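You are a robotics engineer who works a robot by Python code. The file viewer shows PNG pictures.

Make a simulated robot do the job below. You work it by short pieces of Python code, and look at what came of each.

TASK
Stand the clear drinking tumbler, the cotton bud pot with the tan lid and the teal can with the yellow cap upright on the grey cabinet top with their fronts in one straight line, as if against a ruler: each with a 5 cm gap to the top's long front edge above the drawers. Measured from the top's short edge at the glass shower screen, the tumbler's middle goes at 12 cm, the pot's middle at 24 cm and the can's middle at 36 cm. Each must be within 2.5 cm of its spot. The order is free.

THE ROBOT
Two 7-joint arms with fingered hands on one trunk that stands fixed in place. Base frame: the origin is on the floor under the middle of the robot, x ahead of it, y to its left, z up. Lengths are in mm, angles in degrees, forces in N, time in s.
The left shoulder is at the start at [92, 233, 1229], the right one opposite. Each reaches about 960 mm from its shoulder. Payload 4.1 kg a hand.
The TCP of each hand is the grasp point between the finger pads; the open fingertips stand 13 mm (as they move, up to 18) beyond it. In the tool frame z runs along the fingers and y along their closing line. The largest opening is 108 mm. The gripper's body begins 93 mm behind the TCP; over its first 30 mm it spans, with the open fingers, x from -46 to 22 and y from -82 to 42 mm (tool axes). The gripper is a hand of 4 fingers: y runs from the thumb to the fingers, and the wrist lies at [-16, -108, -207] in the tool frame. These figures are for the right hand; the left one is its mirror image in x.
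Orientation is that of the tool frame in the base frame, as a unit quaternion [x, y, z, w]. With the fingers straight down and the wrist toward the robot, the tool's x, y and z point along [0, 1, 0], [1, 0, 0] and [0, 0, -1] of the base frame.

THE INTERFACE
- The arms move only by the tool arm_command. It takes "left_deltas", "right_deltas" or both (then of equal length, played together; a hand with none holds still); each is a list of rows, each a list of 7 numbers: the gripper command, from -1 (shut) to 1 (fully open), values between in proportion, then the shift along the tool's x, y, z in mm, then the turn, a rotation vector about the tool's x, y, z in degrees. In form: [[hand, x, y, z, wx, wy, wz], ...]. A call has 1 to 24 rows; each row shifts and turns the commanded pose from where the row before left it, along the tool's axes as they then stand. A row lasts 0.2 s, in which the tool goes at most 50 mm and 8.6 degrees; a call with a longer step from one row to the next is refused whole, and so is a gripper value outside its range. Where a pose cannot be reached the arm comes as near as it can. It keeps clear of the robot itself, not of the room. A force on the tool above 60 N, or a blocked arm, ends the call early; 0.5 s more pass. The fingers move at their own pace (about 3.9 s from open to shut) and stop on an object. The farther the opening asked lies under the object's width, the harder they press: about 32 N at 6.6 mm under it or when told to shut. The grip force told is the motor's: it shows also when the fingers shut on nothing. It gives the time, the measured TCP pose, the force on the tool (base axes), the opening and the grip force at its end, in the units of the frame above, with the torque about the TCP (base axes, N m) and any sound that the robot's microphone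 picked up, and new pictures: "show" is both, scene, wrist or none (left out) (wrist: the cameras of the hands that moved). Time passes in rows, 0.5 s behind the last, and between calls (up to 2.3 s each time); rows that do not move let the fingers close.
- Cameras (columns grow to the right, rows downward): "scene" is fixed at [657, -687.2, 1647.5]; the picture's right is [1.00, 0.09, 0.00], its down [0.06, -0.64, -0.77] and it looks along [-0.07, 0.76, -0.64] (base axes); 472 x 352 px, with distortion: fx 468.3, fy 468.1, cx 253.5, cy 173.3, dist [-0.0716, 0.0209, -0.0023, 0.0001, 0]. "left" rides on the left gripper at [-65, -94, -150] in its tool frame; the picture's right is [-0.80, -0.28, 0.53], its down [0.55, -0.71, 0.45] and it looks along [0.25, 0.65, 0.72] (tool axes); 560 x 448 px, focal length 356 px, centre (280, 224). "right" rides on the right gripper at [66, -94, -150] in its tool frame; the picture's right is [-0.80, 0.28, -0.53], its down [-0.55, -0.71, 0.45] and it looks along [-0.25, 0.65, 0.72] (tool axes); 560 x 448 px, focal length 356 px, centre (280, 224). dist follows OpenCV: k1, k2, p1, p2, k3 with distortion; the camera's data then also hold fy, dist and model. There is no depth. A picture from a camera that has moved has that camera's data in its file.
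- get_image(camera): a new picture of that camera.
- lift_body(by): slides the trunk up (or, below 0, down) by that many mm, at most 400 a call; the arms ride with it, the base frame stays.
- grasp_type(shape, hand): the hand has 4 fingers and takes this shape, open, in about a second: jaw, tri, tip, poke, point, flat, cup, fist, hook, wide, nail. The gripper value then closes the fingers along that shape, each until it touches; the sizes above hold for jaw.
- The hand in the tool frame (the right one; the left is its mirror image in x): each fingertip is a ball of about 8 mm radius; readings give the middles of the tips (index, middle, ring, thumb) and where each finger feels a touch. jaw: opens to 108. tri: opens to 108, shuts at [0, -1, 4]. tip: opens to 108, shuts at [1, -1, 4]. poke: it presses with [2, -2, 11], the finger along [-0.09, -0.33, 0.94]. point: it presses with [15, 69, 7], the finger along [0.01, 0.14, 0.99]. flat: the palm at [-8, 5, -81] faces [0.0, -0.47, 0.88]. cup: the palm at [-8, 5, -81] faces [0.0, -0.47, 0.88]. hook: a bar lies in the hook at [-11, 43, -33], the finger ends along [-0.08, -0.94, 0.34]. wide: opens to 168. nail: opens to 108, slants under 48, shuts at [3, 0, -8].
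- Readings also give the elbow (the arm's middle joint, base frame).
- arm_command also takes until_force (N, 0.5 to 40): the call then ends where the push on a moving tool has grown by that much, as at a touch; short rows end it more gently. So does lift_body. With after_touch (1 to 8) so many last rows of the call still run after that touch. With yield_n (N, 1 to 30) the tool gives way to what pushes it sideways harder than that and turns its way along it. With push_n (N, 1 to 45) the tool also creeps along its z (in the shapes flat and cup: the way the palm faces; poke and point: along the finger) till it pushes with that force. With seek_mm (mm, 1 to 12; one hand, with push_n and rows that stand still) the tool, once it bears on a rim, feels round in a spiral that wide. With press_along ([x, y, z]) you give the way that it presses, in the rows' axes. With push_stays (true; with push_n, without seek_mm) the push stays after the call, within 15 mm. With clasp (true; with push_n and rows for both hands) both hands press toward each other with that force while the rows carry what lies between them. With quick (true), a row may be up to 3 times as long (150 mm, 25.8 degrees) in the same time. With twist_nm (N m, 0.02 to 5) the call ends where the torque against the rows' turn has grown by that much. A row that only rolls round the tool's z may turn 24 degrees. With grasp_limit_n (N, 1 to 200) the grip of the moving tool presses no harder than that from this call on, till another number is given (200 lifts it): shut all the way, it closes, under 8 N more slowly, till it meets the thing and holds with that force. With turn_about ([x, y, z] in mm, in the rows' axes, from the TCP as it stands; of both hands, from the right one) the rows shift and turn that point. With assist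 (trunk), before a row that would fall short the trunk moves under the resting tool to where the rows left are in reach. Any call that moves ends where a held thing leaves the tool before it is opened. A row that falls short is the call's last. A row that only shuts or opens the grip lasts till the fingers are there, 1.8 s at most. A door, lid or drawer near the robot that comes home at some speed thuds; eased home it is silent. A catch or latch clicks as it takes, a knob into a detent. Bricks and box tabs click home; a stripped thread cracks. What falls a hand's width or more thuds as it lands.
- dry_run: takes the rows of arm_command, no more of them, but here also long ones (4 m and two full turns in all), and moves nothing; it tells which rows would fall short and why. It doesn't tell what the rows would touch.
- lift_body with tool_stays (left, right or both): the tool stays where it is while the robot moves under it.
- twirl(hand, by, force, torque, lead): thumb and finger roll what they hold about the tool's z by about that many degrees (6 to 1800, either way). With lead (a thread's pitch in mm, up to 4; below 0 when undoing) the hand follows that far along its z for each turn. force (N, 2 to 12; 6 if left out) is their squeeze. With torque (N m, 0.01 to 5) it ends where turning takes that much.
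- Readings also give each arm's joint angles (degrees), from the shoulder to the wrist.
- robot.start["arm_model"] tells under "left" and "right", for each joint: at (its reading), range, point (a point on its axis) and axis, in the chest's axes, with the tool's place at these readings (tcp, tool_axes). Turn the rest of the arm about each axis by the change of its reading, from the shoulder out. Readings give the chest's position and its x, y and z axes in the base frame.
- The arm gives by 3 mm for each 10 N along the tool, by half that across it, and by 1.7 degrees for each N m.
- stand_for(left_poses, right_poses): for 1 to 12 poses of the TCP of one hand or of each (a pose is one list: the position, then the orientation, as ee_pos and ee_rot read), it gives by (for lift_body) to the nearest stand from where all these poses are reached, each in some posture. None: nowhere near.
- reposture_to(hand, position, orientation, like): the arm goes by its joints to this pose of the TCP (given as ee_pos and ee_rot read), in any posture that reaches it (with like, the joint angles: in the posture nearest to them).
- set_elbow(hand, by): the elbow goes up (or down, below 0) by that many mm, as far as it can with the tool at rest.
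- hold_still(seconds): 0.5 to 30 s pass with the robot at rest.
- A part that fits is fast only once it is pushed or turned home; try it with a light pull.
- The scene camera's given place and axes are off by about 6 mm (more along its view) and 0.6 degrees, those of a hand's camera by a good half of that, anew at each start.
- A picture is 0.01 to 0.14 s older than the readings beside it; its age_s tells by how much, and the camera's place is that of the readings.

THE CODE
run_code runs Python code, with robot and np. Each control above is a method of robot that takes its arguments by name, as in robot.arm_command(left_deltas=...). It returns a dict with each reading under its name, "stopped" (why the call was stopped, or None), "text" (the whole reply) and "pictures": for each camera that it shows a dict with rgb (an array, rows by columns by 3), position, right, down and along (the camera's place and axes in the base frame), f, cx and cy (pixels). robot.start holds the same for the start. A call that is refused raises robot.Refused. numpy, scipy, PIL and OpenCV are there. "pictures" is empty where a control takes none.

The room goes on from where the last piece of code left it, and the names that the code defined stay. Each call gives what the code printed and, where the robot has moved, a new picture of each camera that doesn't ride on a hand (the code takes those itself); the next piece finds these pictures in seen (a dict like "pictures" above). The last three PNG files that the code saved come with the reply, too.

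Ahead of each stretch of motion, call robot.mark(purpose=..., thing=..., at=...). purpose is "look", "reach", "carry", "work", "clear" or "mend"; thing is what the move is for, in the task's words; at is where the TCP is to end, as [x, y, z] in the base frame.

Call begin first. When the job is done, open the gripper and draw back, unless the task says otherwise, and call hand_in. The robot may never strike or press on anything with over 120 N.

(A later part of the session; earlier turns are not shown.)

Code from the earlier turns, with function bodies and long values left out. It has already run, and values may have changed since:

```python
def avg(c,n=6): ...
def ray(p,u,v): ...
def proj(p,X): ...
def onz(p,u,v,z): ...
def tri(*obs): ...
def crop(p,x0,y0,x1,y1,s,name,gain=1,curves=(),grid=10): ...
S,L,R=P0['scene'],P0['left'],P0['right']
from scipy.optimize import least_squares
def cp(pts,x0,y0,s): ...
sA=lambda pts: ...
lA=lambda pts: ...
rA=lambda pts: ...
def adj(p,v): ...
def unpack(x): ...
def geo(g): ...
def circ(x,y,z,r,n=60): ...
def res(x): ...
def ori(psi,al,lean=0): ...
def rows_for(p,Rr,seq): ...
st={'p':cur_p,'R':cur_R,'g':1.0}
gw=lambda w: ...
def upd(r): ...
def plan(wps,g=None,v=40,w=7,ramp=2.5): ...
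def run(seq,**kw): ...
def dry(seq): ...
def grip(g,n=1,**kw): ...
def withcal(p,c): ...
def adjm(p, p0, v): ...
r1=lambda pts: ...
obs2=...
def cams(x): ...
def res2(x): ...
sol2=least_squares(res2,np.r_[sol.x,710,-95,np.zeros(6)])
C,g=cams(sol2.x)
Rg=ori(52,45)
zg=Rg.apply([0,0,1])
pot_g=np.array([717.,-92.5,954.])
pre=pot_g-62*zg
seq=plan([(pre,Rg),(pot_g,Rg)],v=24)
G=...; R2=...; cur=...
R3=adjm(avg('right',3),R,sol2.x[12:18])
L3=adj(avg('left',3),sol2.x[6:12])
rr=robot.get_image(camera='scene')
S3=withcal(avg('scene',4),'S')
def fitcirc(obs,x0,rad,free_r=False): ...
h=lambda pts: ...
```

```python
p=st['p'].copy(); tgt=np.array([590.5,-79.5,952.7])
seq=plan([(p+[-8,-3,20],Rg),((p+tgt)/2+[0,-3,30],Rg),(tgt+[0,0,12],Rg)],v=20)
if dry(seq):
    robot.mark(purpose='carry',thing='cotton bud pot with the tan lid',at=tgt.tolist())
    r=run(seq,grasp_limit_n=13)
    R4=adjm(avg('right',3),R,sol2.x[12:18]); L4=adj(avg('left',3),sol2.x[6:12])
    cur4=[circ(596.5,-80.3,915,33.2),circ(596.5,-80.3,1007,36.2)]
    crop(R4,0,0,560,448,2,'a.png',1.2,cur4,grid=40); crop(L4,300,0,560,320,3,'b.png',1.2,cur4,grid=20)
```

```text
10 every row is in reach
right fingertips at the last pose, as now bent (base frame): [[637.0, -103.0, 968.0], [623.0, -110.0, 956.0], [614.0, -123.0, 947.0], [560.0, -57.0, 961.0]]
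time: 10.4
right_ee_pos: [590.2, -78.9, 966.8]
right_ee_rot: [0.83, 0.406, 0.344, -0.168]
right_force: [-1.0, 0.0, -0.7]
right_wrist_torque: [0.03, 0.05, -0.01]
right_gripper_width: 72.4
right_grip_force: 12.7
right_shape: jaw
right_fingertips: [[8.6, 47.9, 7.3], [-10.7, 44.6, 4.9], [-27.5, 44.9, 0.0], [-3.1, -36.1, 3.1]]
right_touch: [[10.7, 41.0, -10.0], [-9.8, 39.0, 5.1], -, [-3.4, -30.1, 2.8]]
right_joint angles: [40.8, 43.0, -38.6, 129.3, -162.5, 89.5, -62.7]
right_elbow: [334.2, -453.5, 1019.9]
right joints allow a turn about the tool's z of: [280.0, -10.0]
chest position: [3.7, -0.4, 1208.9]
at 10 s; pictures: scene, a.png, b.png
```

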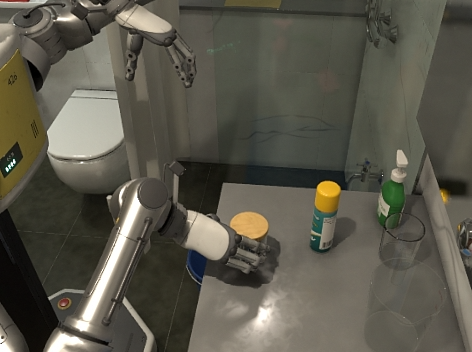

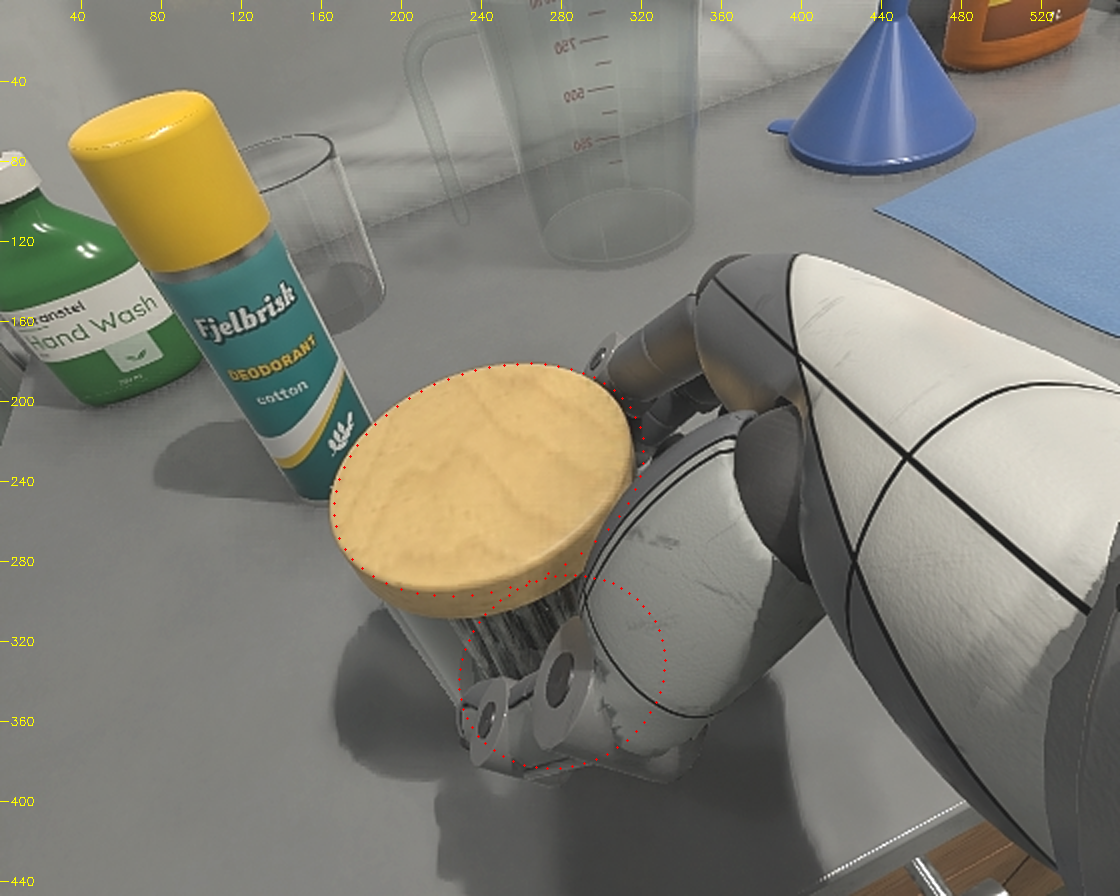

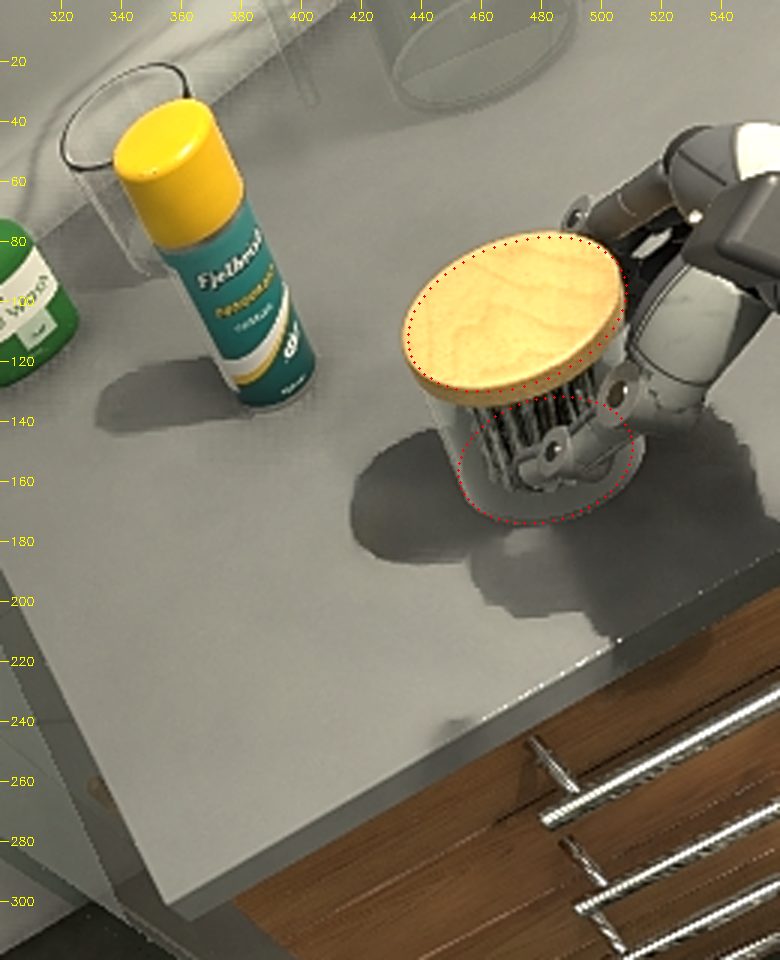

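```python
print([onz(R4,u,v,903).round(1) for u,v in[(410,440),(482,400)]])
p=st['p'].copy()
seq=[(np.array([590.3,-79.,z]),Rg,-1) for z in(962.5,958.5,955.5,953.5,952,950.5,949.5)]
r=run(seq,until_force=3)
```

```text
[array([ 515.2, -119.3,  903. ]), array([ 515.8, -164. ,  903. ])]
time: 12.3
right_ee_pos: [589.5, -81.4, 952.4]
right_ee_rot: [0.83, 0.406, 0.344, -0.167]
right_force: [0.1, 0.1, 0.6]
right_wrist_torque: [0.01, -0.05, 0.03]
right_gripper_width: 72.0
right_grip_force: 13.0
right_shape: jaw
right_fingertips: [[8.8, 48.1, 5.9], [-8.9, 44.9, 4.0], [-27.2, 44.0, 0.0], [-3.1, -35.6, 1.8]]
right_touch: [[10.9, 40.8, -10.7], [-8.3, 40.2, 5.2], -, [-3.2, -30.8, 2.8]]
right_joint angles: [40.0, 43.3, -40.1, 128.8, -163.8, 87.8, -61.9]
right_elbow: [329.1, -458.2, 1011.7]
right joints allow a turn about the tool's z of: [270.0, 0.0]
chest position: [3.7, -0.8, 1207.5]
stopped in row 7 (right hand): the force on the tool changed by as much as was asked; the commanded pose now lies on the row's line, as far along as the tool got
at 12 s; pictures: scene
```

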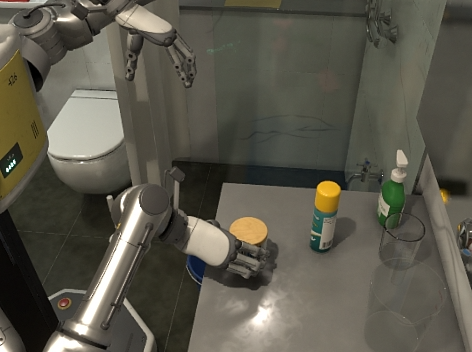

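```python
Rc=ori(35,45); zc=Rc.apply([0,0,1]); can_g=np.array([745.,-22.5,992.]); prec=can_g-72*zc
robot.mark(purpose='clear',thing='cotton bud pot with the tan lid',at=[595,-90,1040])
r=grip(gw(104),1)
ft=np.array(r['right_fingertips'])
if ft[:3,1].min()>53 and ft[3,1]<-50:
    p=st['p'].copy()
    seq=plan([(p+[-3,-12,50],ori(50,45)),(p+[14,-5,92],ori(46,45)),(np.array([660,-68,1054.]),ori(38,45)),(prec,Rc)],v=30)
    seq=[(a,b,gw(104) if a[2]<1035 else gw(80)) for a,b,_ in seq]
    if dry(seq):
        robot.mark(purpose='reach',thing='teal can with the yellow cap',at=can_g.tolist())
        r=run(seq)
        R5=adjm(avg('right',3),R,sol2.x[12:18]); L5=adj(avg('left',3),sol2.x[6:12])
        G['lidtop']=(596.5,-80.3,g[6],g[7]); G['potbase']=(596.5,-80.3,g[2],g[8]); cur=[circ(*v) for v in G.values()]
        crop(R5,0,0,560,448,2,'a.png',1.2,cur,grid=40); crop(L5,300,0,560,320,3,'b.png',1.2,cur,grid=20)
```

```text
time: 13.7
right_ee_pos: [589.5, -81.5, 952.4]
right_ee_rot: [0.83, 0.406, 0.344, -0.168]
right_force: [0.4, 0.7, 0.1]
right_mean force: [-0.18, 0.01, 0.15]
right_wrist_torque: [0.02, 0.02, 0.03]
right_gripper_width: 105.5
right_grip_force: 0.1
right_shape: jaw
right_fingertips: [[8.9, 60.1, 3.5], [-9.8, 59.5, 5.2], [-28.0, 59.6, 0.5], [-6.7, -59.1, 1.8]]
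right_joint angles: [40.0, 43.4, -40.0, 128.8, -163.7, 87.8, -61.9]
right_elbow: [329.1, -458.2, 1011.7]
right joints allow a turn about the tool's z of: [270.0, 0.0]
chest position: [3.7, -0.9, 1207.5]
10 every row is in reach
right fingertips at the last pose, as now bent (base frame): [[745.0, -94.0, 1047.0], [735.0, -101.0, 1033.0], [721.0, -110.0, 1023.0], [667.0, -3.0, 1036.0]]
time: 16.1
right_ee_pos: [703.1, -49.4, 1041.5]
right_ee_rot: [0.881, 0.279, 0.364, -0.116]
right_force: [1.5, 0.7, -0.2]
right_wrist_torque: [0.0, 0.01, 0.02]
right_gripper_width: 79.1
right_grip_force: 0.0
right_shape: jaw
right_fingertips: [[9.2, 47.5, 4.0], [-10.0, 48.7, 3.6], [-27.4, 49.3, 0.0], [-4.9, -47.5, 3.0]]
right_joint angles: [74.9, 40.8, -60.8, 106.2, -150.2, 94.9, -38.3]
right_elbow: [442.1, -379.1, 1185.7]
right joints allow a turn about the tool's z of: [260.0, -40.0]
chest position: [5.8, 0.4, 1207.8]
at 16 s; pictures: scene, a.png, b.png
```

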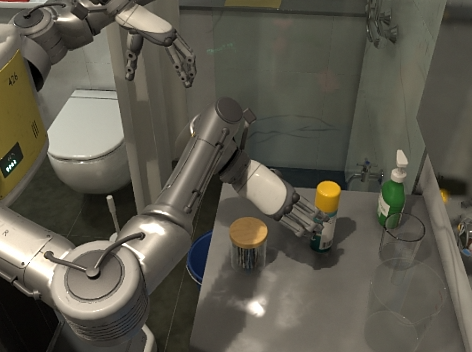

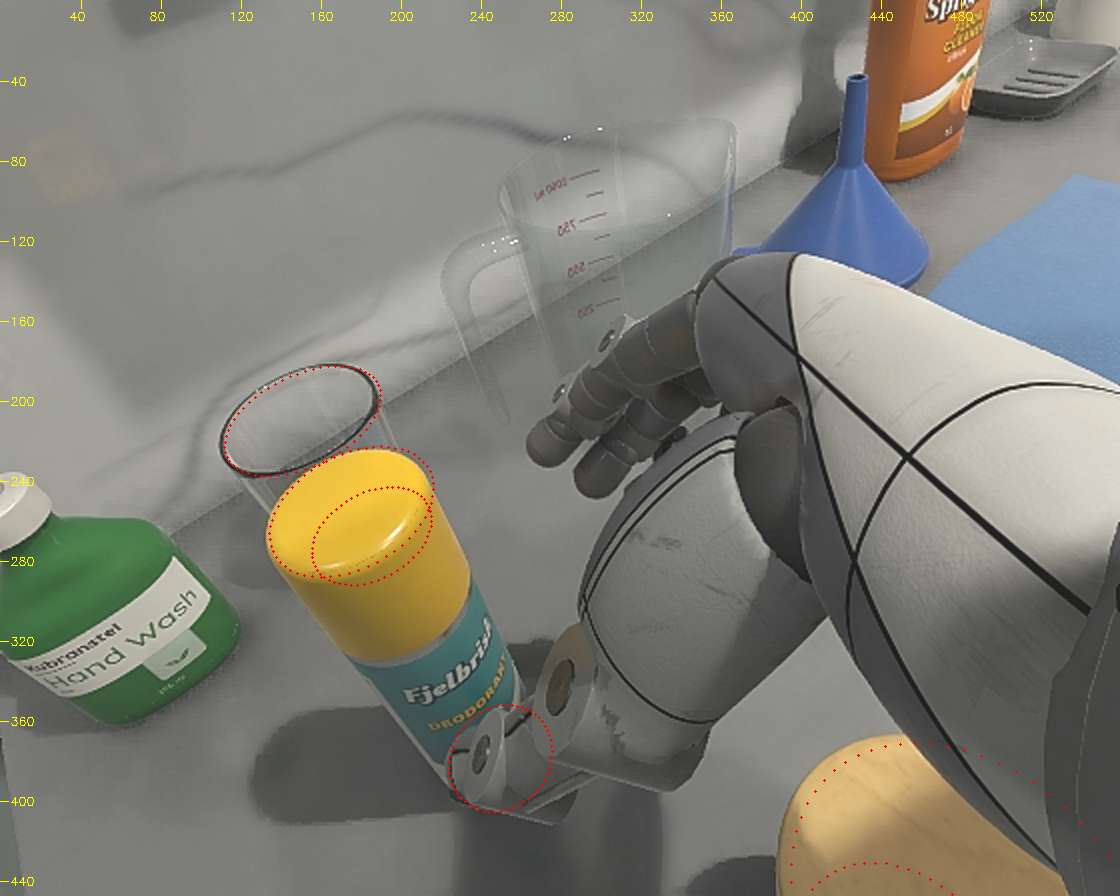

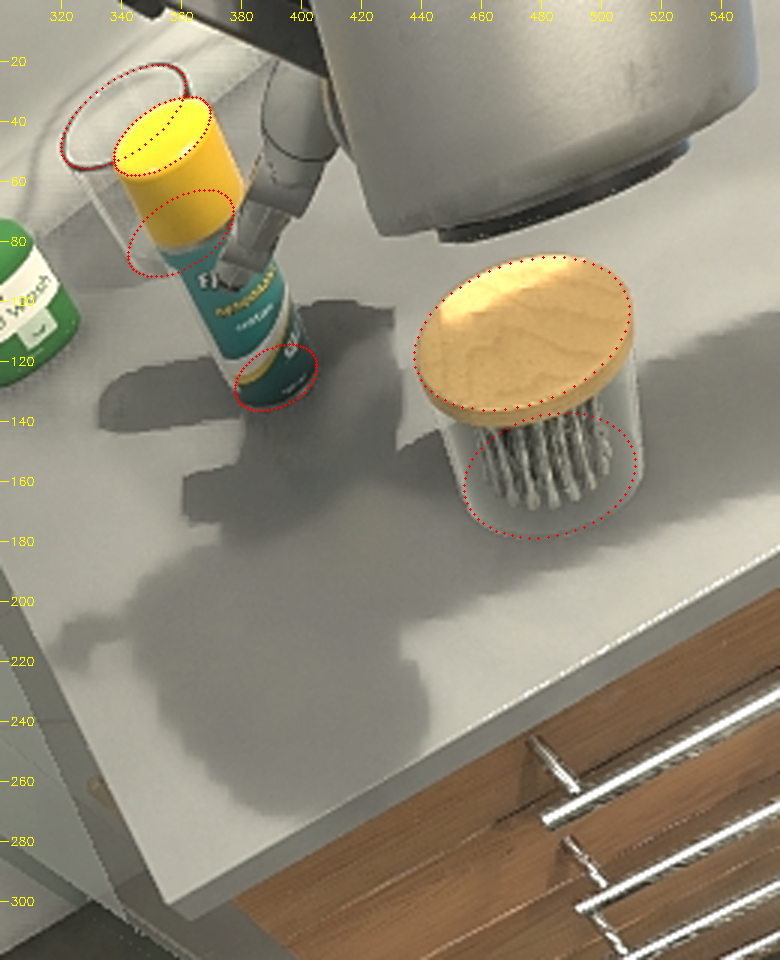

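```python
can_g=np.array([743.,-22.,992.])
seq=plan([(can_g,Rc)],v=22,g=gw(70))
if dry(seq):
    r=run(seq)
    if r['stopped'] is None:
        r=grip(-1,2,grasp_limit_n=13)
    R6=adjm(avg('right',3),R,sol2.x[12:18]); L6=adj(avg('left',3),sol2.x[6:12]); S6=withcal(avg('scene',3),'S')
    crop(R6,0,0,560,448,2,'a.png',1.2,cur,grid=40); crop(L6,300,0,560,200,4,'b.png',1.2,cur,grid=20); crop(S6,200,130,440,300,5,'c.png',1.2,cur,grid=20)
```

```text
6 every row is in reach
right fingertips at the last pose, as now bent (base frame): [[779.0, -57.0, 997.0], [768.0, -64.0, 984.0], [756.0, -74.0, 975.0], [716.0, 15.0, 988.0]]
time: 17.7
right_ee_pos: [742.9, -21.7, 995.0]
right_ee_rot: [0.881, 0.276, 0.367, -0.113]
right_force: [0.1, -0.5, -0.3]
right_wrist_torque: [0.02, 0.02, 0.0]
right_gripper_width: 69.9
right_grip_force: 0.0
right_shape: jaw
right_fingertips: [[8.4, 42.4, 3.4], [-10.2, 43.2, 4.8], [-27.4, 44.3, -0.3], [-5.7, -43.1, 3.4]]
right_joint angles: [75.6, 35.1, -66.8, 95.2, -153.5, 87.9, -35.8]
right_elbow: [457.9, -345.5, 1170.1]
right joints allow a turn about the tool's z of: [270.0, -30.0]
chest position: [5.9, 0.7, 1207.7]
time: 19.8
right_ee_pos: [743.4, -21.8, 994.7]
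right_ee_rot: [0.882, 0.276, 0.366, -0.113]
right_force: [-0.2, 0.3, -0.2]
right_mean force: [0.08, -0.25, -0.05]
right_wrist_torque: [0.03, 0.01, -0.01]
right_gripper_width: 41.9
right_grip_force: 12.9
right_shape: jaw
right_fingertips: [[9.0, 27.2, 4.3], [-10.1, 28.0, 4.5], [-27.2, 21.9, 0.4], [-2.8, -29.7, 3.5]]
right_touch: [[8.1, 23.7, 3.6], [-8.9, 22.7, 5.5], -, [-3.3, -23.6, 2.8]]
right_joint angles: [75.6, 35.0, -66.8, 95.1, -153.4, 87.8, -35.9]
right_elbow: [457.9, -345.5, 1170.1]
right joints allow a turn about the tool's z of: [270.0, -30.0]
chest position: [6.0, 0.6, 1207.6]
at 20 s; pictures: scene, a.png, b.png, c.png
```

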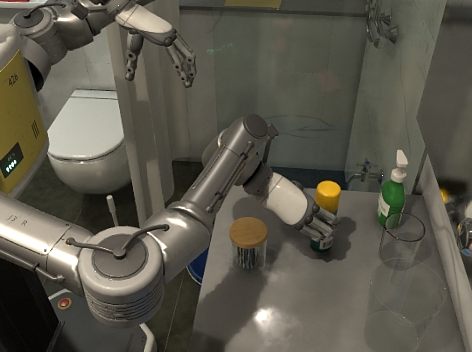

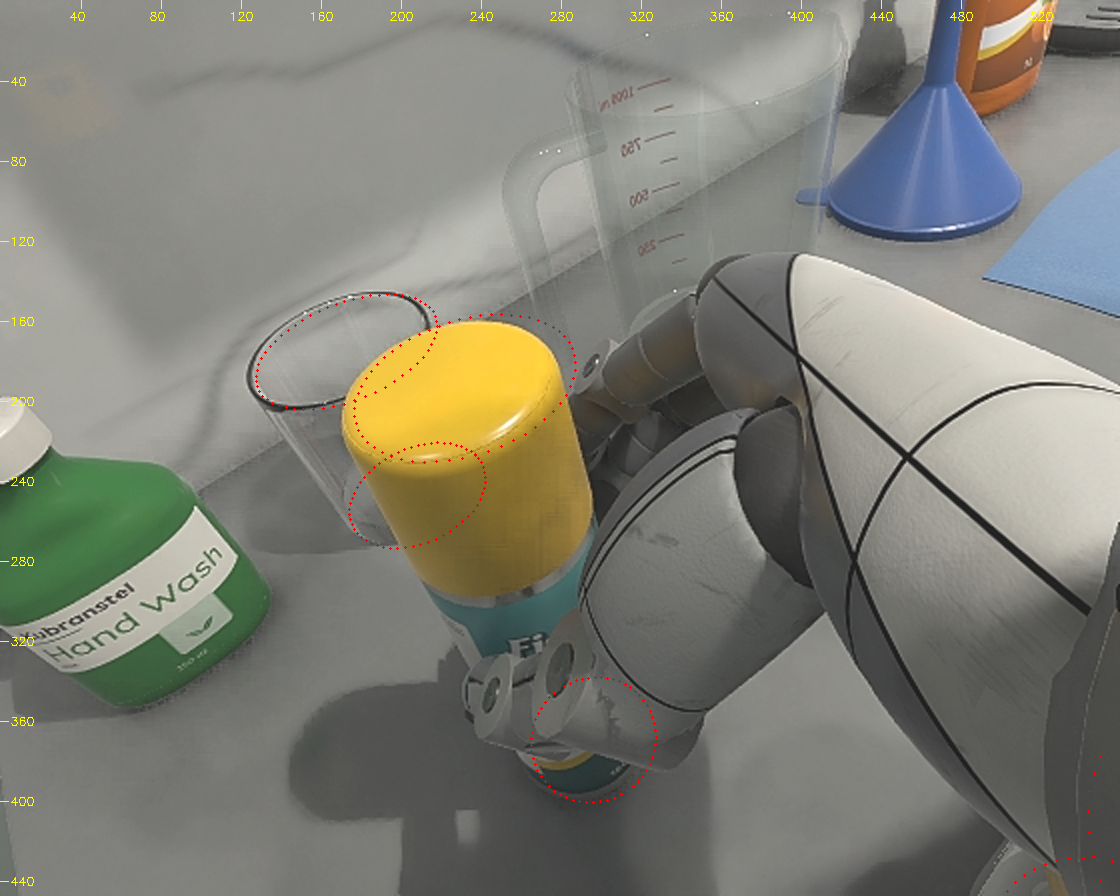

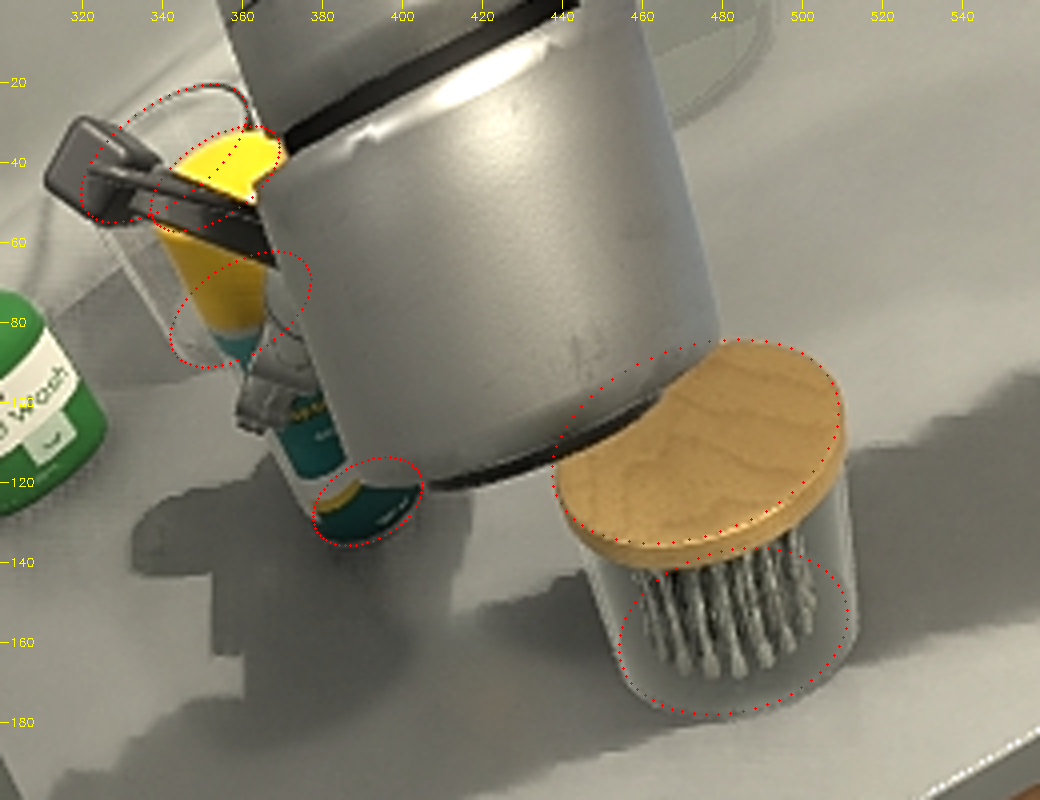

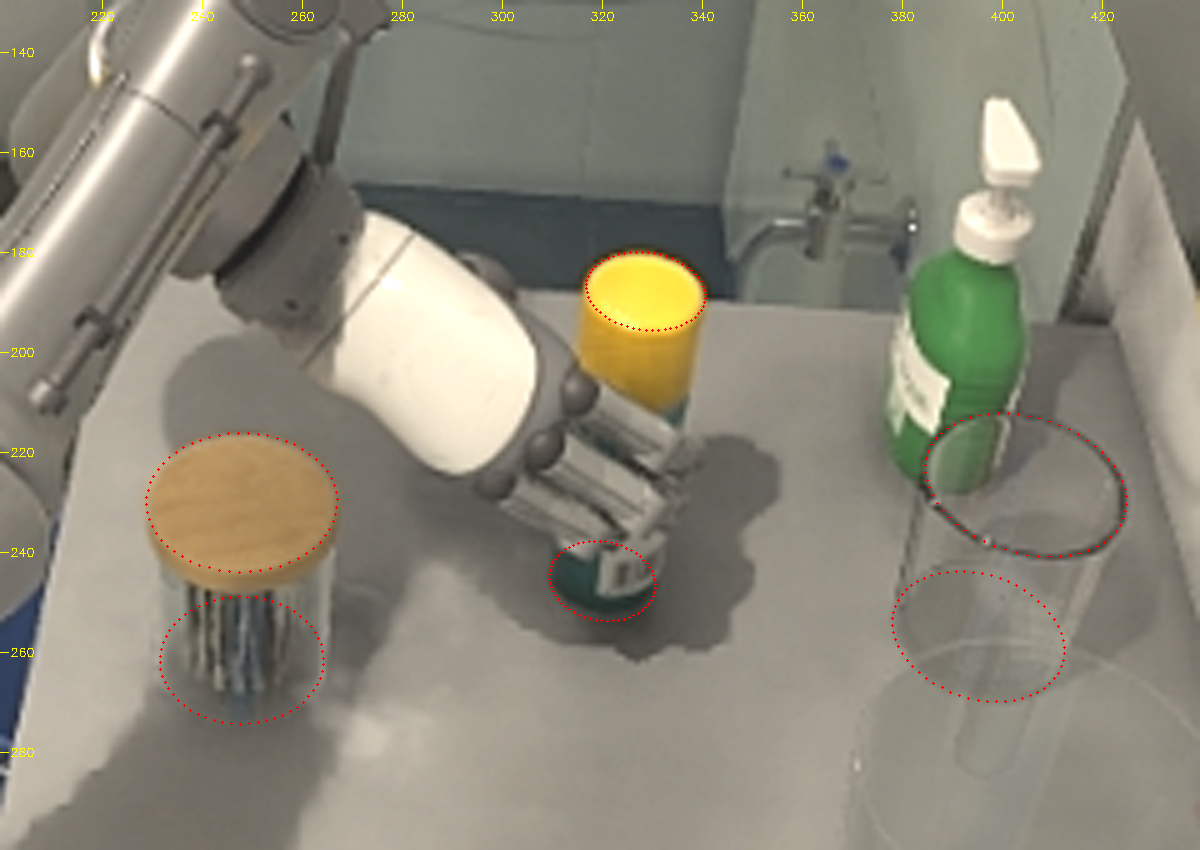

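```python
p=st['p'].copy(); Rh=st['R']; tgt=np.array([584.5,-199.5,p[2]])
seq=plan([(p+[-3,-8,22],Rh),([708,-115,p[2]+32],Rh),([650,-183,p[2]+30],Rh),(tgt+[0,0,11],Rh)],v=26)
if dry(seq):
    robot.mark(purpose='carry',thing='teal can with the yellow cap',at=tgt.tolist())
    r=run(seq)
    if r['stopped'] is None and r['right_gripper_width']>38:
        z0=st['p'][2]
        r=run([(np.r_[tgt[:2],z],Rh,-1) for z in np.r_[(z0+tgt[2]+3)/2,tgt[2]+np.array([3,1,-.5,-2,-3.5,-5])]],until_force=3)
    R7=adjm(avg('right',3),R,sol2.x[12:18]); L7=adj(avg('left',3),sol2.x[6:12]); S7=withcal(avg('scene',3),'S')
    G['captop']=(584.4,-200.3,g[16],g[17]); G['canbase']=(584.4,-200.3,g[2],g[17]); cur=[circ(*v) for v in G.values()]
    crop(R7,0,0,560,448,2,'a.png',1.2,cur,grid=40); crop(L7,300,0,560,200,4,'b.png',1.2,cur,grid=20); crop(S7,180,180,440,352,4,'c.png',1.2,cur,grid=20)
```

```text
13 every row is in reach
right fingertips at the last pose, as now bent (base frame): [[608.0, -217.0, 1008.0], [597.0, -225.0, 994.0], [582.0, -229.0, 985.0], [568.0, -175.0, 1001.0]]
time: 23.6
right_ee_pos: [584.4, -199.1, 1003.8]
right_ee_rot: [0.881, 0.275, 0.367, -0.112]
right_force: [0.1, -0.4, -1.9]
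right_wrist_torque: [0.01, 0.0, -0.02]
right_gripper_width: 38.7
right_grip_force: 13.0
right_shape: jaw
right_fingertips: [[9.3, 26.7, 5.7], [-9.1, 28.1, 4.7], [-27.2, 21.9, 0.4], [-3.1, -30.6, 2.7]]
right_touch: [[8.9, 22.3, 3.8], [-8.0, 21.9, 5.9], -, [-2.9, -25.4, 2.8]]
right_joint angles: [65.6, 66.6, -64.5, 134.6, -150.2, 91.9, -27.9]
right_elbow: [340.7, -525.2, 1207.1]
right joints allow a turn about the tool's z of: [300.0, -20.0]
chest position: [4.5, -0.4, 1208.4]
time: 25.3
right_ee_pos: [585.7, -198.8, 995.4]
right_ee_rot: [0.881, 0.275, 0.367, -0.112]
right_force: [0.8, 0.1, 0.9]
right_wrist_torque: [-0.02, -0.02, -0.04]
right_gripper_width: 38.8
right_grip_force: 12.6
right_shape: jaw
right_fingertips: [[9.3, 26.7, 5.7], [-9.1, 28.1, 4.7], [-27.2, 21.9, 0.4], [-3.1, -30.6, 2.7]]
right_touch: [[8.2, 23.0, 3.7], [-7.9, 22.3, 5.8], -, [-2.8, -23.4, 2.5]]
right_joint angles: [64.6, 66.2, -65.0, 134.2, -151.5, 91.4, -27.7]
right_elbow: [339.9, -522.2, 1203.3]
right joints allow a turn about the tool's z of: [300.0, -20.0]
chest position: [4.4, -0.2, 1208.3]
stopped in row 6 (right hand): the force on the tool changed by as much as was asked; the commanded pose now lies on the row's line, as far along as the tool got
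at 25 s; pictures: scene, a.png, b.png, c.png
```

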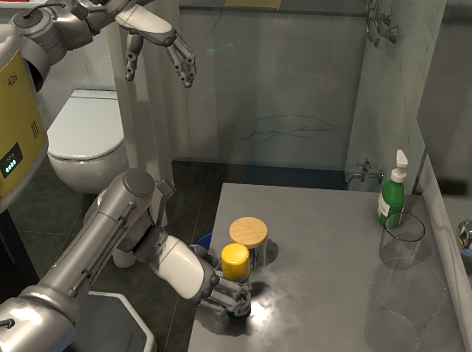

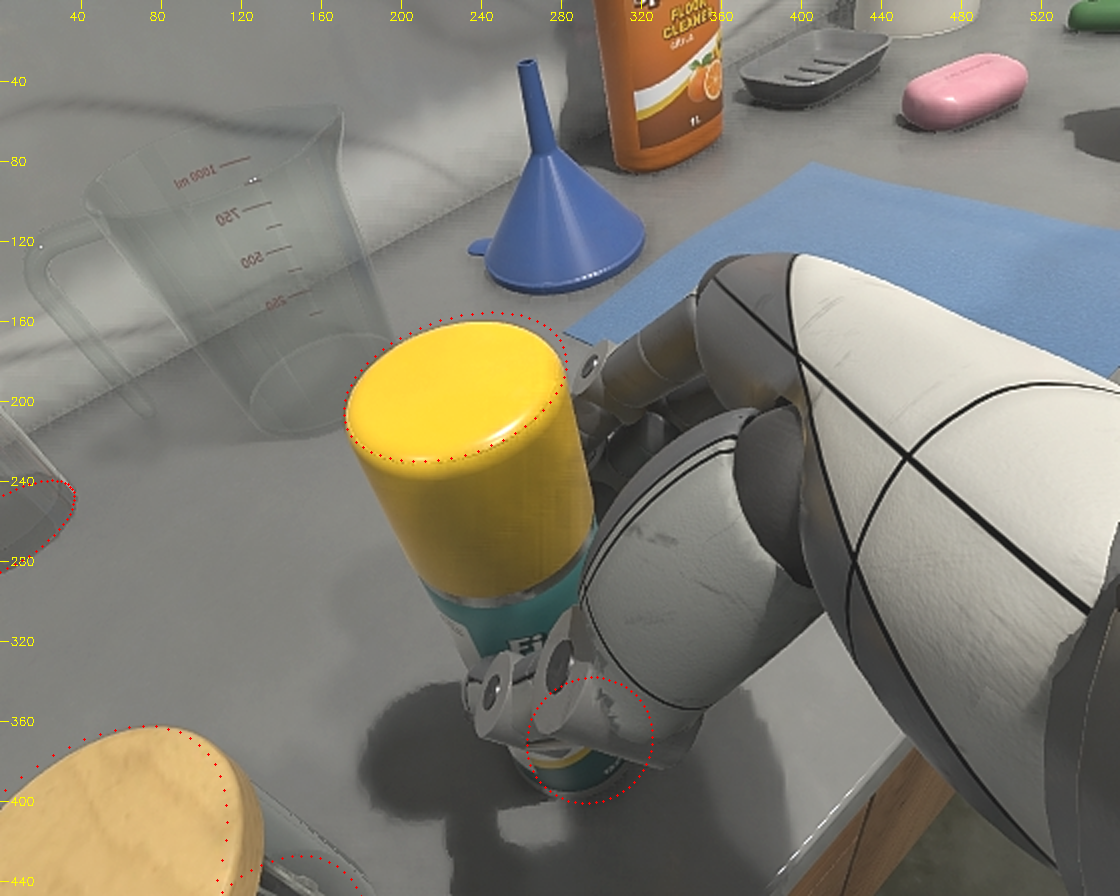

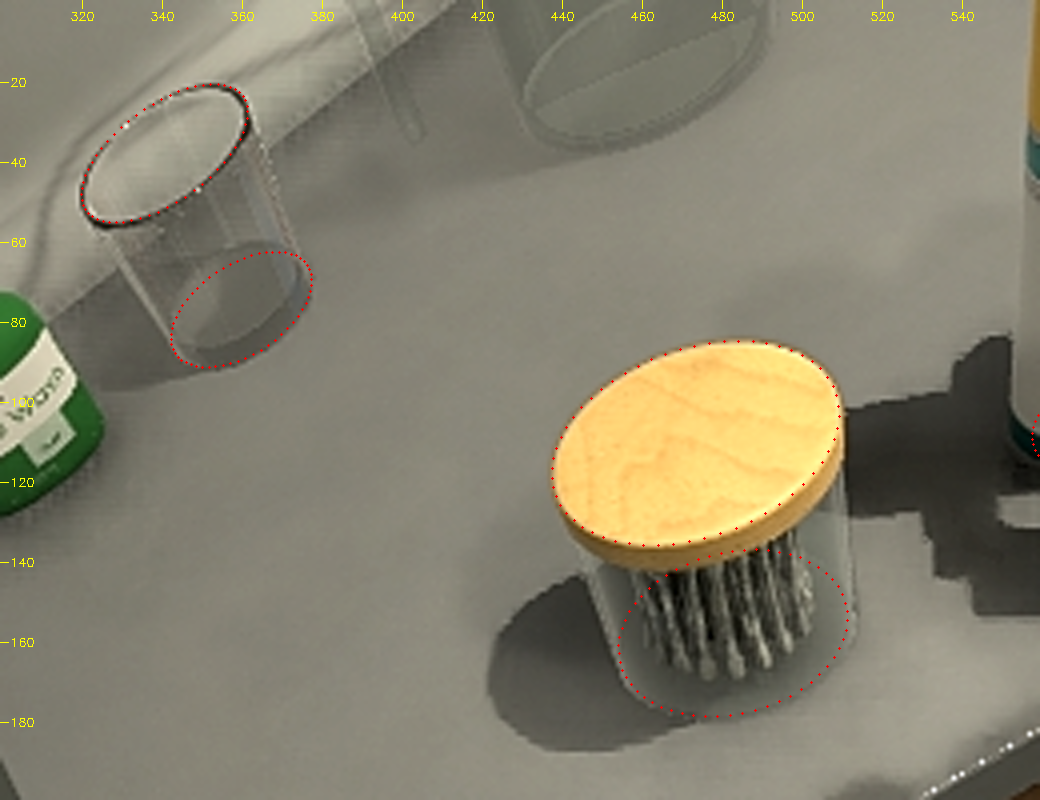

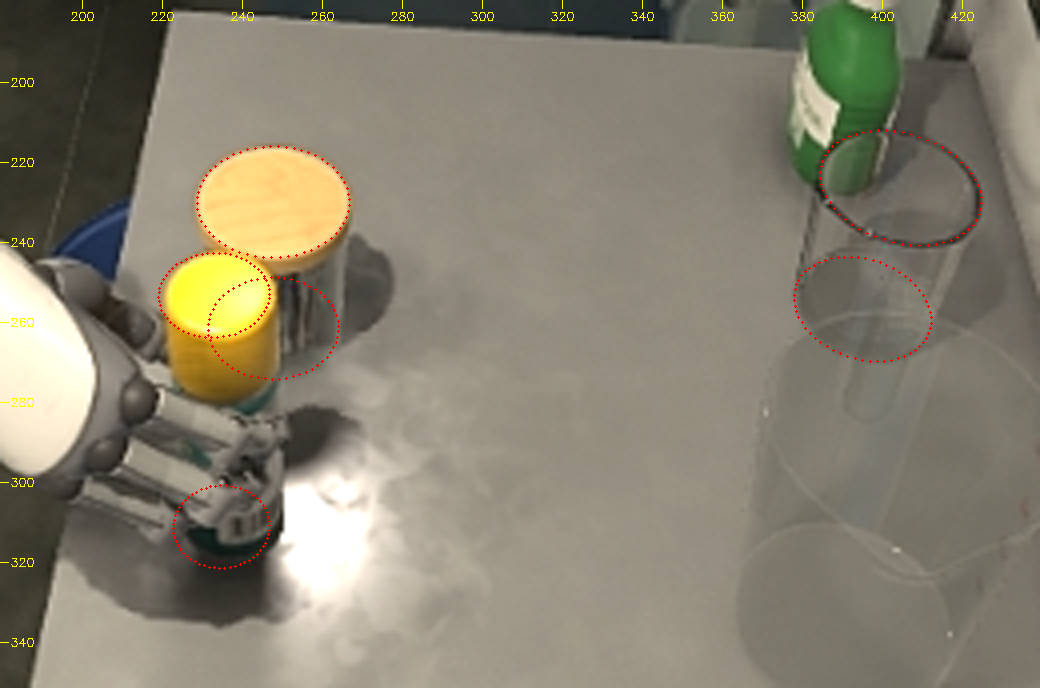

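```python
o,d=ray(C['S'],445,195); q=o+d*(1055-o[2])/d[2]; xm=(q[0]+743)/2; print('mirror x',xm,q)
o,d=ray(C['S'],416,117); mc=o+d*(xm-o[0])/d[0]; print('mirror corner',mc.round())
print('back edge',[onz(C['S'],u,v,903).round() for u,v in[(422.5,195),(464,351)]],onz(R6,102,247,903).round(),onz(R5,88,266,903).round())
print('rim',[fitcirc([(P_,h(pts))],[898,-39,993],38.6) for P_,pts in[(R2,[(138,278),(165,240),(230,207),(285,198),(324,215),(300,252),(260,278),(206,297),(160,301)]),(R5,[(221,445),(240,405),(290,372),(335,364),(378,395),(360,434),(260,474),(232,467)])]])
def hand_pts(w):
    e=w/2+8
    return np.array([[9,e,4,9],[-10,e,4,9],[-28,e,0,9],[-6,-e,2,10],[9,e+4,-22,11],[-32,e+4,-25,11],[-36,e-3,-48,12],[10,e-3,-45,12],[-38,20,-85,14],[10,22,-85,14],[-8,-62,-50,16],[-8,-60,-95,24],[-31,-20,-110,21],[-16,-60,-140,40],[66,-94,-150,28],[-16,-108,-207,80]],float)
def dcyl(X,c,r,zt): return np.hypot(np.maximum(np.hypot(X[:,0]-c[0],X[:,1]-c[1])-r,0),np.maximum(X[:,2]-zt,0))
OB={'can':lambda X:dcyl(X,(586,-199),23,1065),'pot':lambda X:dcyl(X,(596,-81),37,997),'jug':lambda X:dcyl(X,(866,-221),63,1045),
 'handle':lambda X:np.minimum(dcyl(X,(881,-136),9,1040),dcyl(X,(879,-152),9,1045)),'soap':lambda X:np.minimum(dcyl(X,(895,78),40,1005),dcyl(X,(895,80),16,1070)),
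 'tumb':lambda X:dcyl(X,(898,-38.5),39.5,994),'back':lambda X:988-X[:,0],'mirror':lambda X:np.hypot(np.maximum(845-X[:,0],0),np.maximum(1255-X[:,2],0)),
 'glass':lambda X:np.hypot(np.maximum(500-X[:,0],0),175-X[:,1]),'left':lambda X:np.linalg.norm(np.maximum(np.maximum([320,100,1184]-X,X-[472,180,1340]),0),axis=1)}
def clear(seq):
    out={}
    for k,f in OB.items():
        m=[]
        for q,Q,gv in seq:
            H=hand_pts((gv+1)*54 if gv>-1 else 76); m.append((f(q+Q.apply(H[:,:3]))-H[:,3]).min())
        out[k]=(round(min(m)),int(np.argmin(m)))
    print(out)
Rt=ori(82,75,2); tum_g=np.array([897.,-37.,966.])
p=st['p'].copy()
seqA=plan([(p+[-12,-8,60],ori(36,45)),(p+[5,5,118],ori(42,48,2)),([755,-90,1092],ori(66,64,10)),([880,-38,1026],ori(82,75,13))],v=36,g=gw(102))
clear(seqA)
tail=[(np.array([896,-37,1008.]),ori(82,75,10),gw(102)),(np.array([897,-37,988.]),ori(82,75,5),gw(102)),(tum_g,Rt,gw(102))]
clear(tail); dry(seqA+tail+[(np.array([599,41,966.]),ori(98,75,2),-1)])
```

```text
mirror x 854.6418699403662 [ 966.28373988  -11.63640138 1055.        ]
mirror corner [ 855.  -69. 1259.]
back edge [array([991., 159., 903.]), array([ 991., -248.,  903.])] [990.  45. 903.] [994.  50. 903.]
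rim [(array([907.7, -37.5, 990.4]), array([-1.1, -0.1]), np.float64(0.49)), (array([900. , -39.1, 994.2]), array([-1.5, -0.3]), np.float64(0.31))]
{'can': (25, 0), 'pot': (41, 0), 'jug': (45, 11), 'handle': (26, 12), 'soap': (81, 15), 'tumb': (29, 15), 'back': (40, 15), 'mirror': (58, 15), 'glass': (136, 15), 'left': (166, 9)}
{'can': (132, 0), 'pot': (134, 2), 'jug': (48, 2), 'handle': (23, 2), 'soap': (73, 0), 'tumb': (10, 2), 'back': (18, 2), 'mirror': (35, 1), 'glass': (138, 0), 'left': (248, 0)}
20 every row is in reach
right fingertips at the last pose, as now bent (base frame): [[623.0, 53.0, 964.0], [626.0, 36.0, 959.0], [623.0, 17.0, 959.0], [568.0, 33.0, 961.0]]
at 25 s; pictures: scene
```

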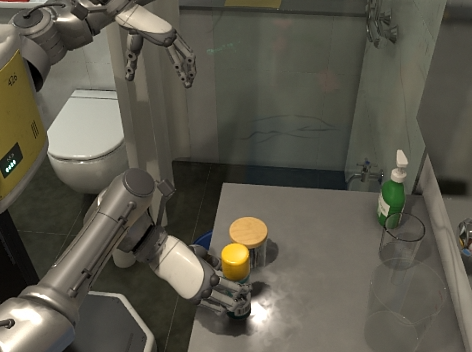

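```python
robot.mark(purpose='clear',thing='teal can with the yellow cap',at=(p+[5,5,118]).tolist())
r=grip(gw(80),1)
ft=np.array(r['right_fingertips'])
if ft[:3,1].min()>39 and ft[3,1]<-40:
    robot.mark(purpose='reach',thing='clear drinking tumbler',at=tum_g.tolist())
    r=run(seqA)
    R8=adjm(avg('right',3),R,sol2.x[12:18]); S8=withcal(avg('scene',3),'S')
    crop(R8,0,0,560,448,2,'a.png',1.3,cur,grid=40); crop(S8,150,40,472,352,3,'c.png',1.2,cur,grid=20)
```

```text
time: 26.9
right_ee_pos: [585.5, -199.1, 995.3]
right_ee_rot: [0.881, 0.275, 0.367, -0.112]
right_force: [1.0, 0.3, 0.0]
right_mean force: [0.28, 0.24, 0.14]
right_wrist_torque: [0.02, -0.02, 0.01]
right_gripper_width: 78.6
right_grip_force: 0.0
right_shape: jaw
right_fingertips: [[8.7, 48.5, 4.3], [-8.9, 47.3, 3.9], [-27.2, 48.0, -0.5], [-5.1, -46.2, 2.8]]
right_joint angles: [64.6, 66.2, -65.1, 134.3, -151.6, 91.4, -27.7]
right_elbow: [339.9, -522.2, 1203.3]
right joints allow a turn about the tool's z of: [300.0, -20.0]
chest position: [4.3, -0.4, 1208.4]
time: 31.1
right_ee_pos: [879.6, -37.7, 1024.5]
right_ee_rot: [0.753, 0.636, 0.172, -0.002]
right_force: [0.6, -0.5, -0.5]
right_wrist_torque: [0.01, 0.01, 0.03]
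right_gripper_width: 101.7
right_grip_force: 0.0
right_shape: jaw
right_fingertips: [[8.8, 58.5, 4.4], [-10.2, 59.2, 4.3], [-27.3, 59.0, 1.0], [-7.0, -59.5, 2.8]]
right_joint angles: [84.6, 31.3, -69.1, 53.6, -127.0, 50.8, -114.3]
right_elbow: [472.3, -301.3, 1223.0]
right joints allow a turn about the tool's z of: [50.0, -30.0]
chest position: [6.0, -0.4, 1207.8]
at 31 s; pictures: scene, a.png, c.png
```

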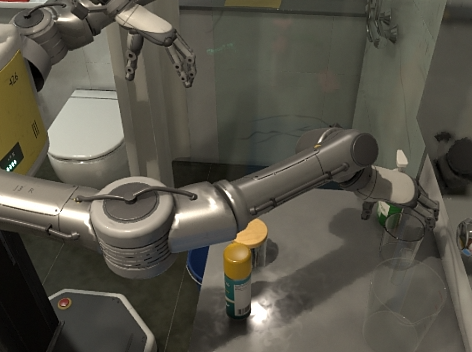

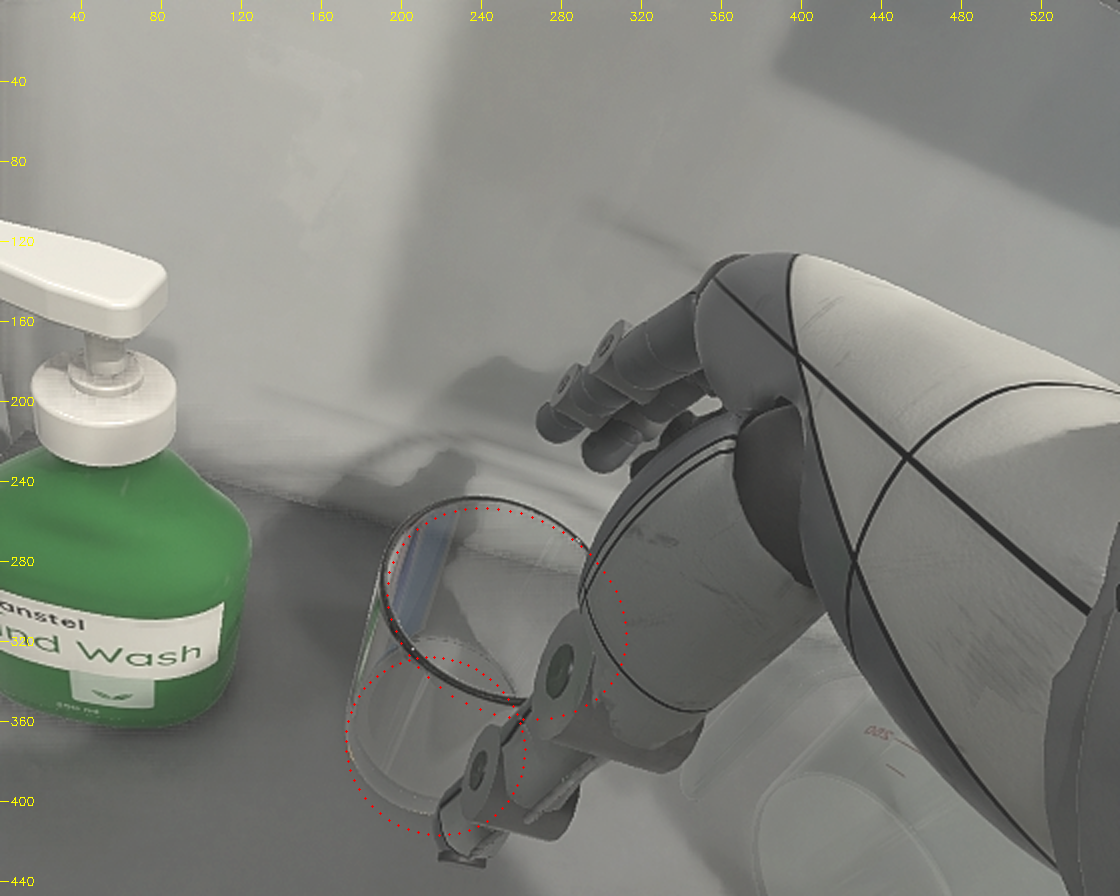

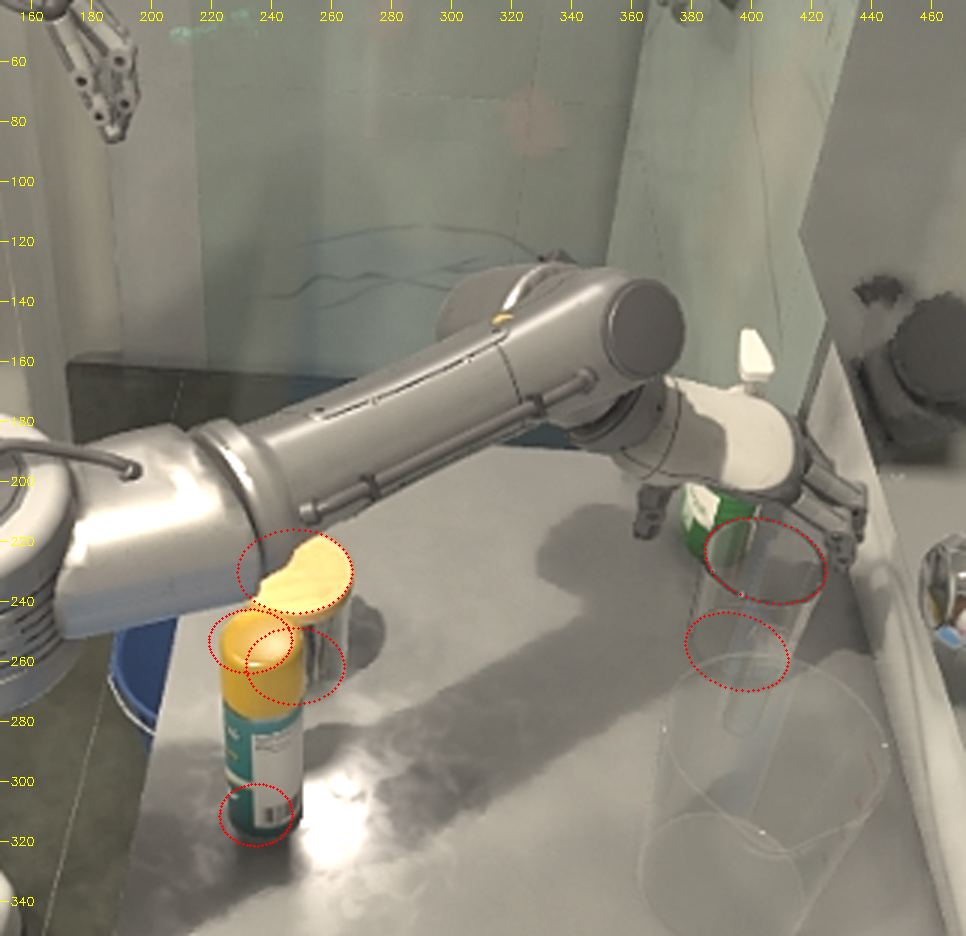

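```python
rims=[(R2,h([(138,278),(165,240),(230,207),(285,198),(324,215),(300,252),(260,278),(206,297),(160,301)])),
(R5,h([(221,445),(240,405),(290,372),(335,364),(378,395),(360,434),(260,474),(232,467)])),
(R6,h([(249,372),(270,333),(320,302),(378,293),(418,306),(429,325),(290,409),(258,395)])),
(R8,h([(382,580),(395,532),(432,505),(480,497),(530,508),(577,540),(413,649),(460,685),(515,702),(390,615)])),
(C['R1'],obs2['tumbrim'][0][1])]
print(fitcirc(rims[3:4],[898,-39,993],38.6))
def f(x):
    out=list(x[4:7]/2)+list(x[7:10]/.25)+list(x[10:]/1.2)
    for i,(P_,pts) in enumerate(rims):
        Q=adj(adjm(P_,R,x[4:10]),np.r_[x[10+3*i:13+3*i],0,0,0])
        for u,v in pts:
            X=onz(Q,u,v,x[2]); out.append((np.hypot(*(X[:2]-x[:2]))-x[3])/.8)
    return out
s=least_squares(f,np.r_[898,-39,993,38.6,np.zeros(21)]); print(s.x.round(1),np.std(s.fun))
print([onz(R8,u,v,905).round() for u,v in[(100,236),(190,260)]])
print(proj(S8,st['p']+st['R'].apply(r['right_fingertips'])).round(1))
crop(S8,340,170,460,280,8,'a.png',1.4,[st['p']+st['R'].apply(r['right_fingertips'])])
```

```text
(array([903.2, -37. , 993.2]), array([ 0.4, -1.2]), np.float64(0.21))
[ 9.035e+02 -3.780e+01  9.899e+02  3.900e+01 -6.000e-01  7.000e-01
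 -3.000e-01 -3.000e-01  1.000e-01 -2.000e-01 -3.000e-01 -1.000e-01
  1.000e-01  1.000e+00  9.000e-01 -3.000e-01 -6.000e-01 -4.000e-01
 -1.400e+00 -7.000e-01  1.000e-01  2.000e-01  5.000e-01 -5.000e-01
  1.500e+00] 0.8062449698615207
[array([997.,  88., 905.]), array([998.,   5., 905.])]
[[430.4 211.7]
 [430.6 220.3]
 [430.4 227.3]
 [366.2 215.7]]
at 31 s; pictures: a.png
```

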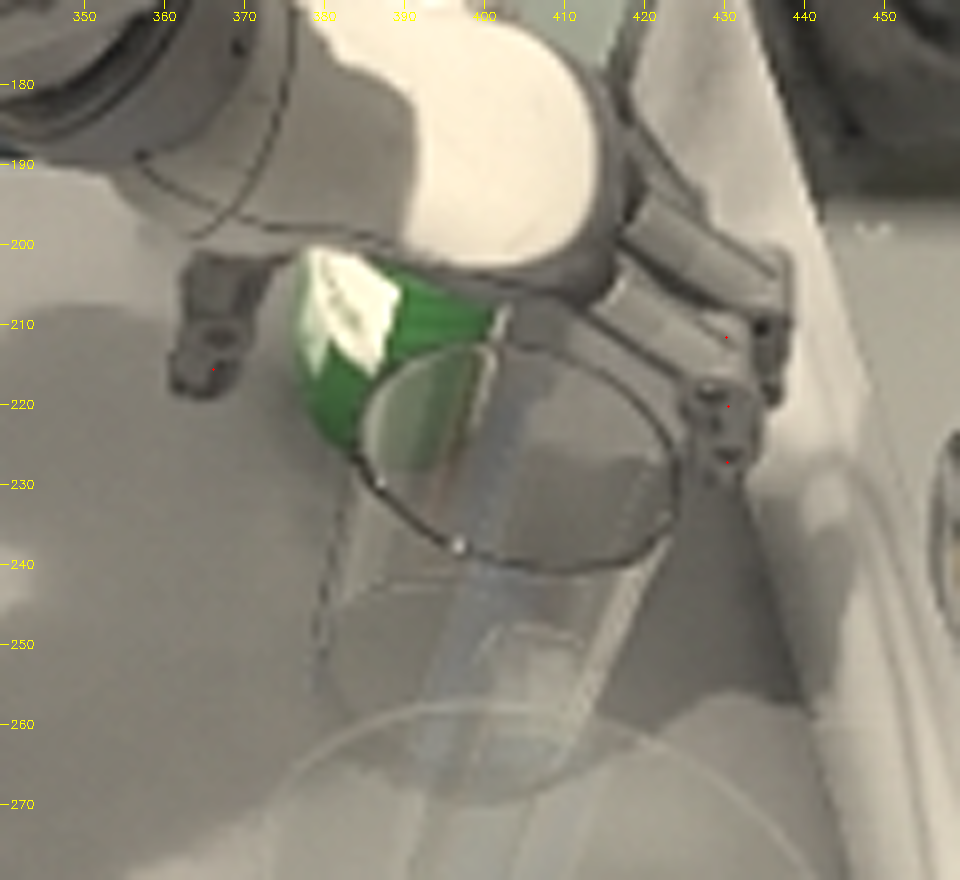

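```python
OB['tumb']=lambda X:dcyl(X,(902.5,-37.5),39.5,992); OB['back']=lambda X:992-X[:,0]
Rt=ori(82,75,2.5); tum_g=np.array([901.,-35.5,963.])
seq=plan([([899,-36,1005],ori(82,75,10)),([901,-35.5,985],ori(82,75,5.5)),(tum_g,Rt)],v=16,w=4)
clear(seq)
if dry(seq):
    robot.mark(purpose='reach',thing='clear drinking tumbler',at=tum_g.tolist())
    r=run(seq,until_force=6)
    R9=adjm(avg('right',3),R,sol2.x[12:18]); S9=withcal(avg('scene',3),'S')
    G['tumbrim']=(902.5,-37.5,991.5,38.8); G['tumbbase']=(902.5,-37.5,903,35); cur9=[circ(*v) for v in G.values()]
    crop(R9,0,0,560,448,2,'a.png',1.3,cur9,grid=40); crop(S9,300,140,472,320,5,'c.png',1.2,cur,grid=20)
```

```text
{'can': (124, 0), 'pot': (132, 6), 'jug': (49, 6), 'handle': (23, 6), 'soap': (71, 3), 'tumb': (9, 3), 'back': (18, 6), 'mirror': (37, 3), 'glass': (136, 1), 'left': (229, 0)}
7 every row is in reach
right fingertips at the last pose, as now bent (base frame): [[959.0, -35.0, 964.0], [957.0, -54.0, 959.0], [955.0, -71.0, 958.0], [841.0, -33.0, 956.0]]
time: 35.1
right_ee_pos: [900.8, -36.3, 964.7]
right_ee_rot: [0.75, 0.648, 0.109, -0.068]
right_force: [-0.7, 0.3, 0.0]
right_wrist_torque: [0.0, 0.04, 0.0]
right_gripper_width: 101.7
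right_grip_force: 0.1
right_shape: jaw
right_fingertips: [[8.8, 58.5, 4.4], [-10.2, 59.2, 4.3], [-27.3, 59.0, 1.0], [-7.0, -59.5, 2.8]]
right_joint angles: [82.3, 19.6, -62.3, 25.4, -112.2, 47.5, -142.1]
right_elbow: [476.4, -234.8, 1186.0]
right joints allow a turn about the tool's z of: [20.0, -10.0]
chest position: [6.1, -0.3, 1207.8]
at 35 s; pictures: scene, a.png, c.png
```

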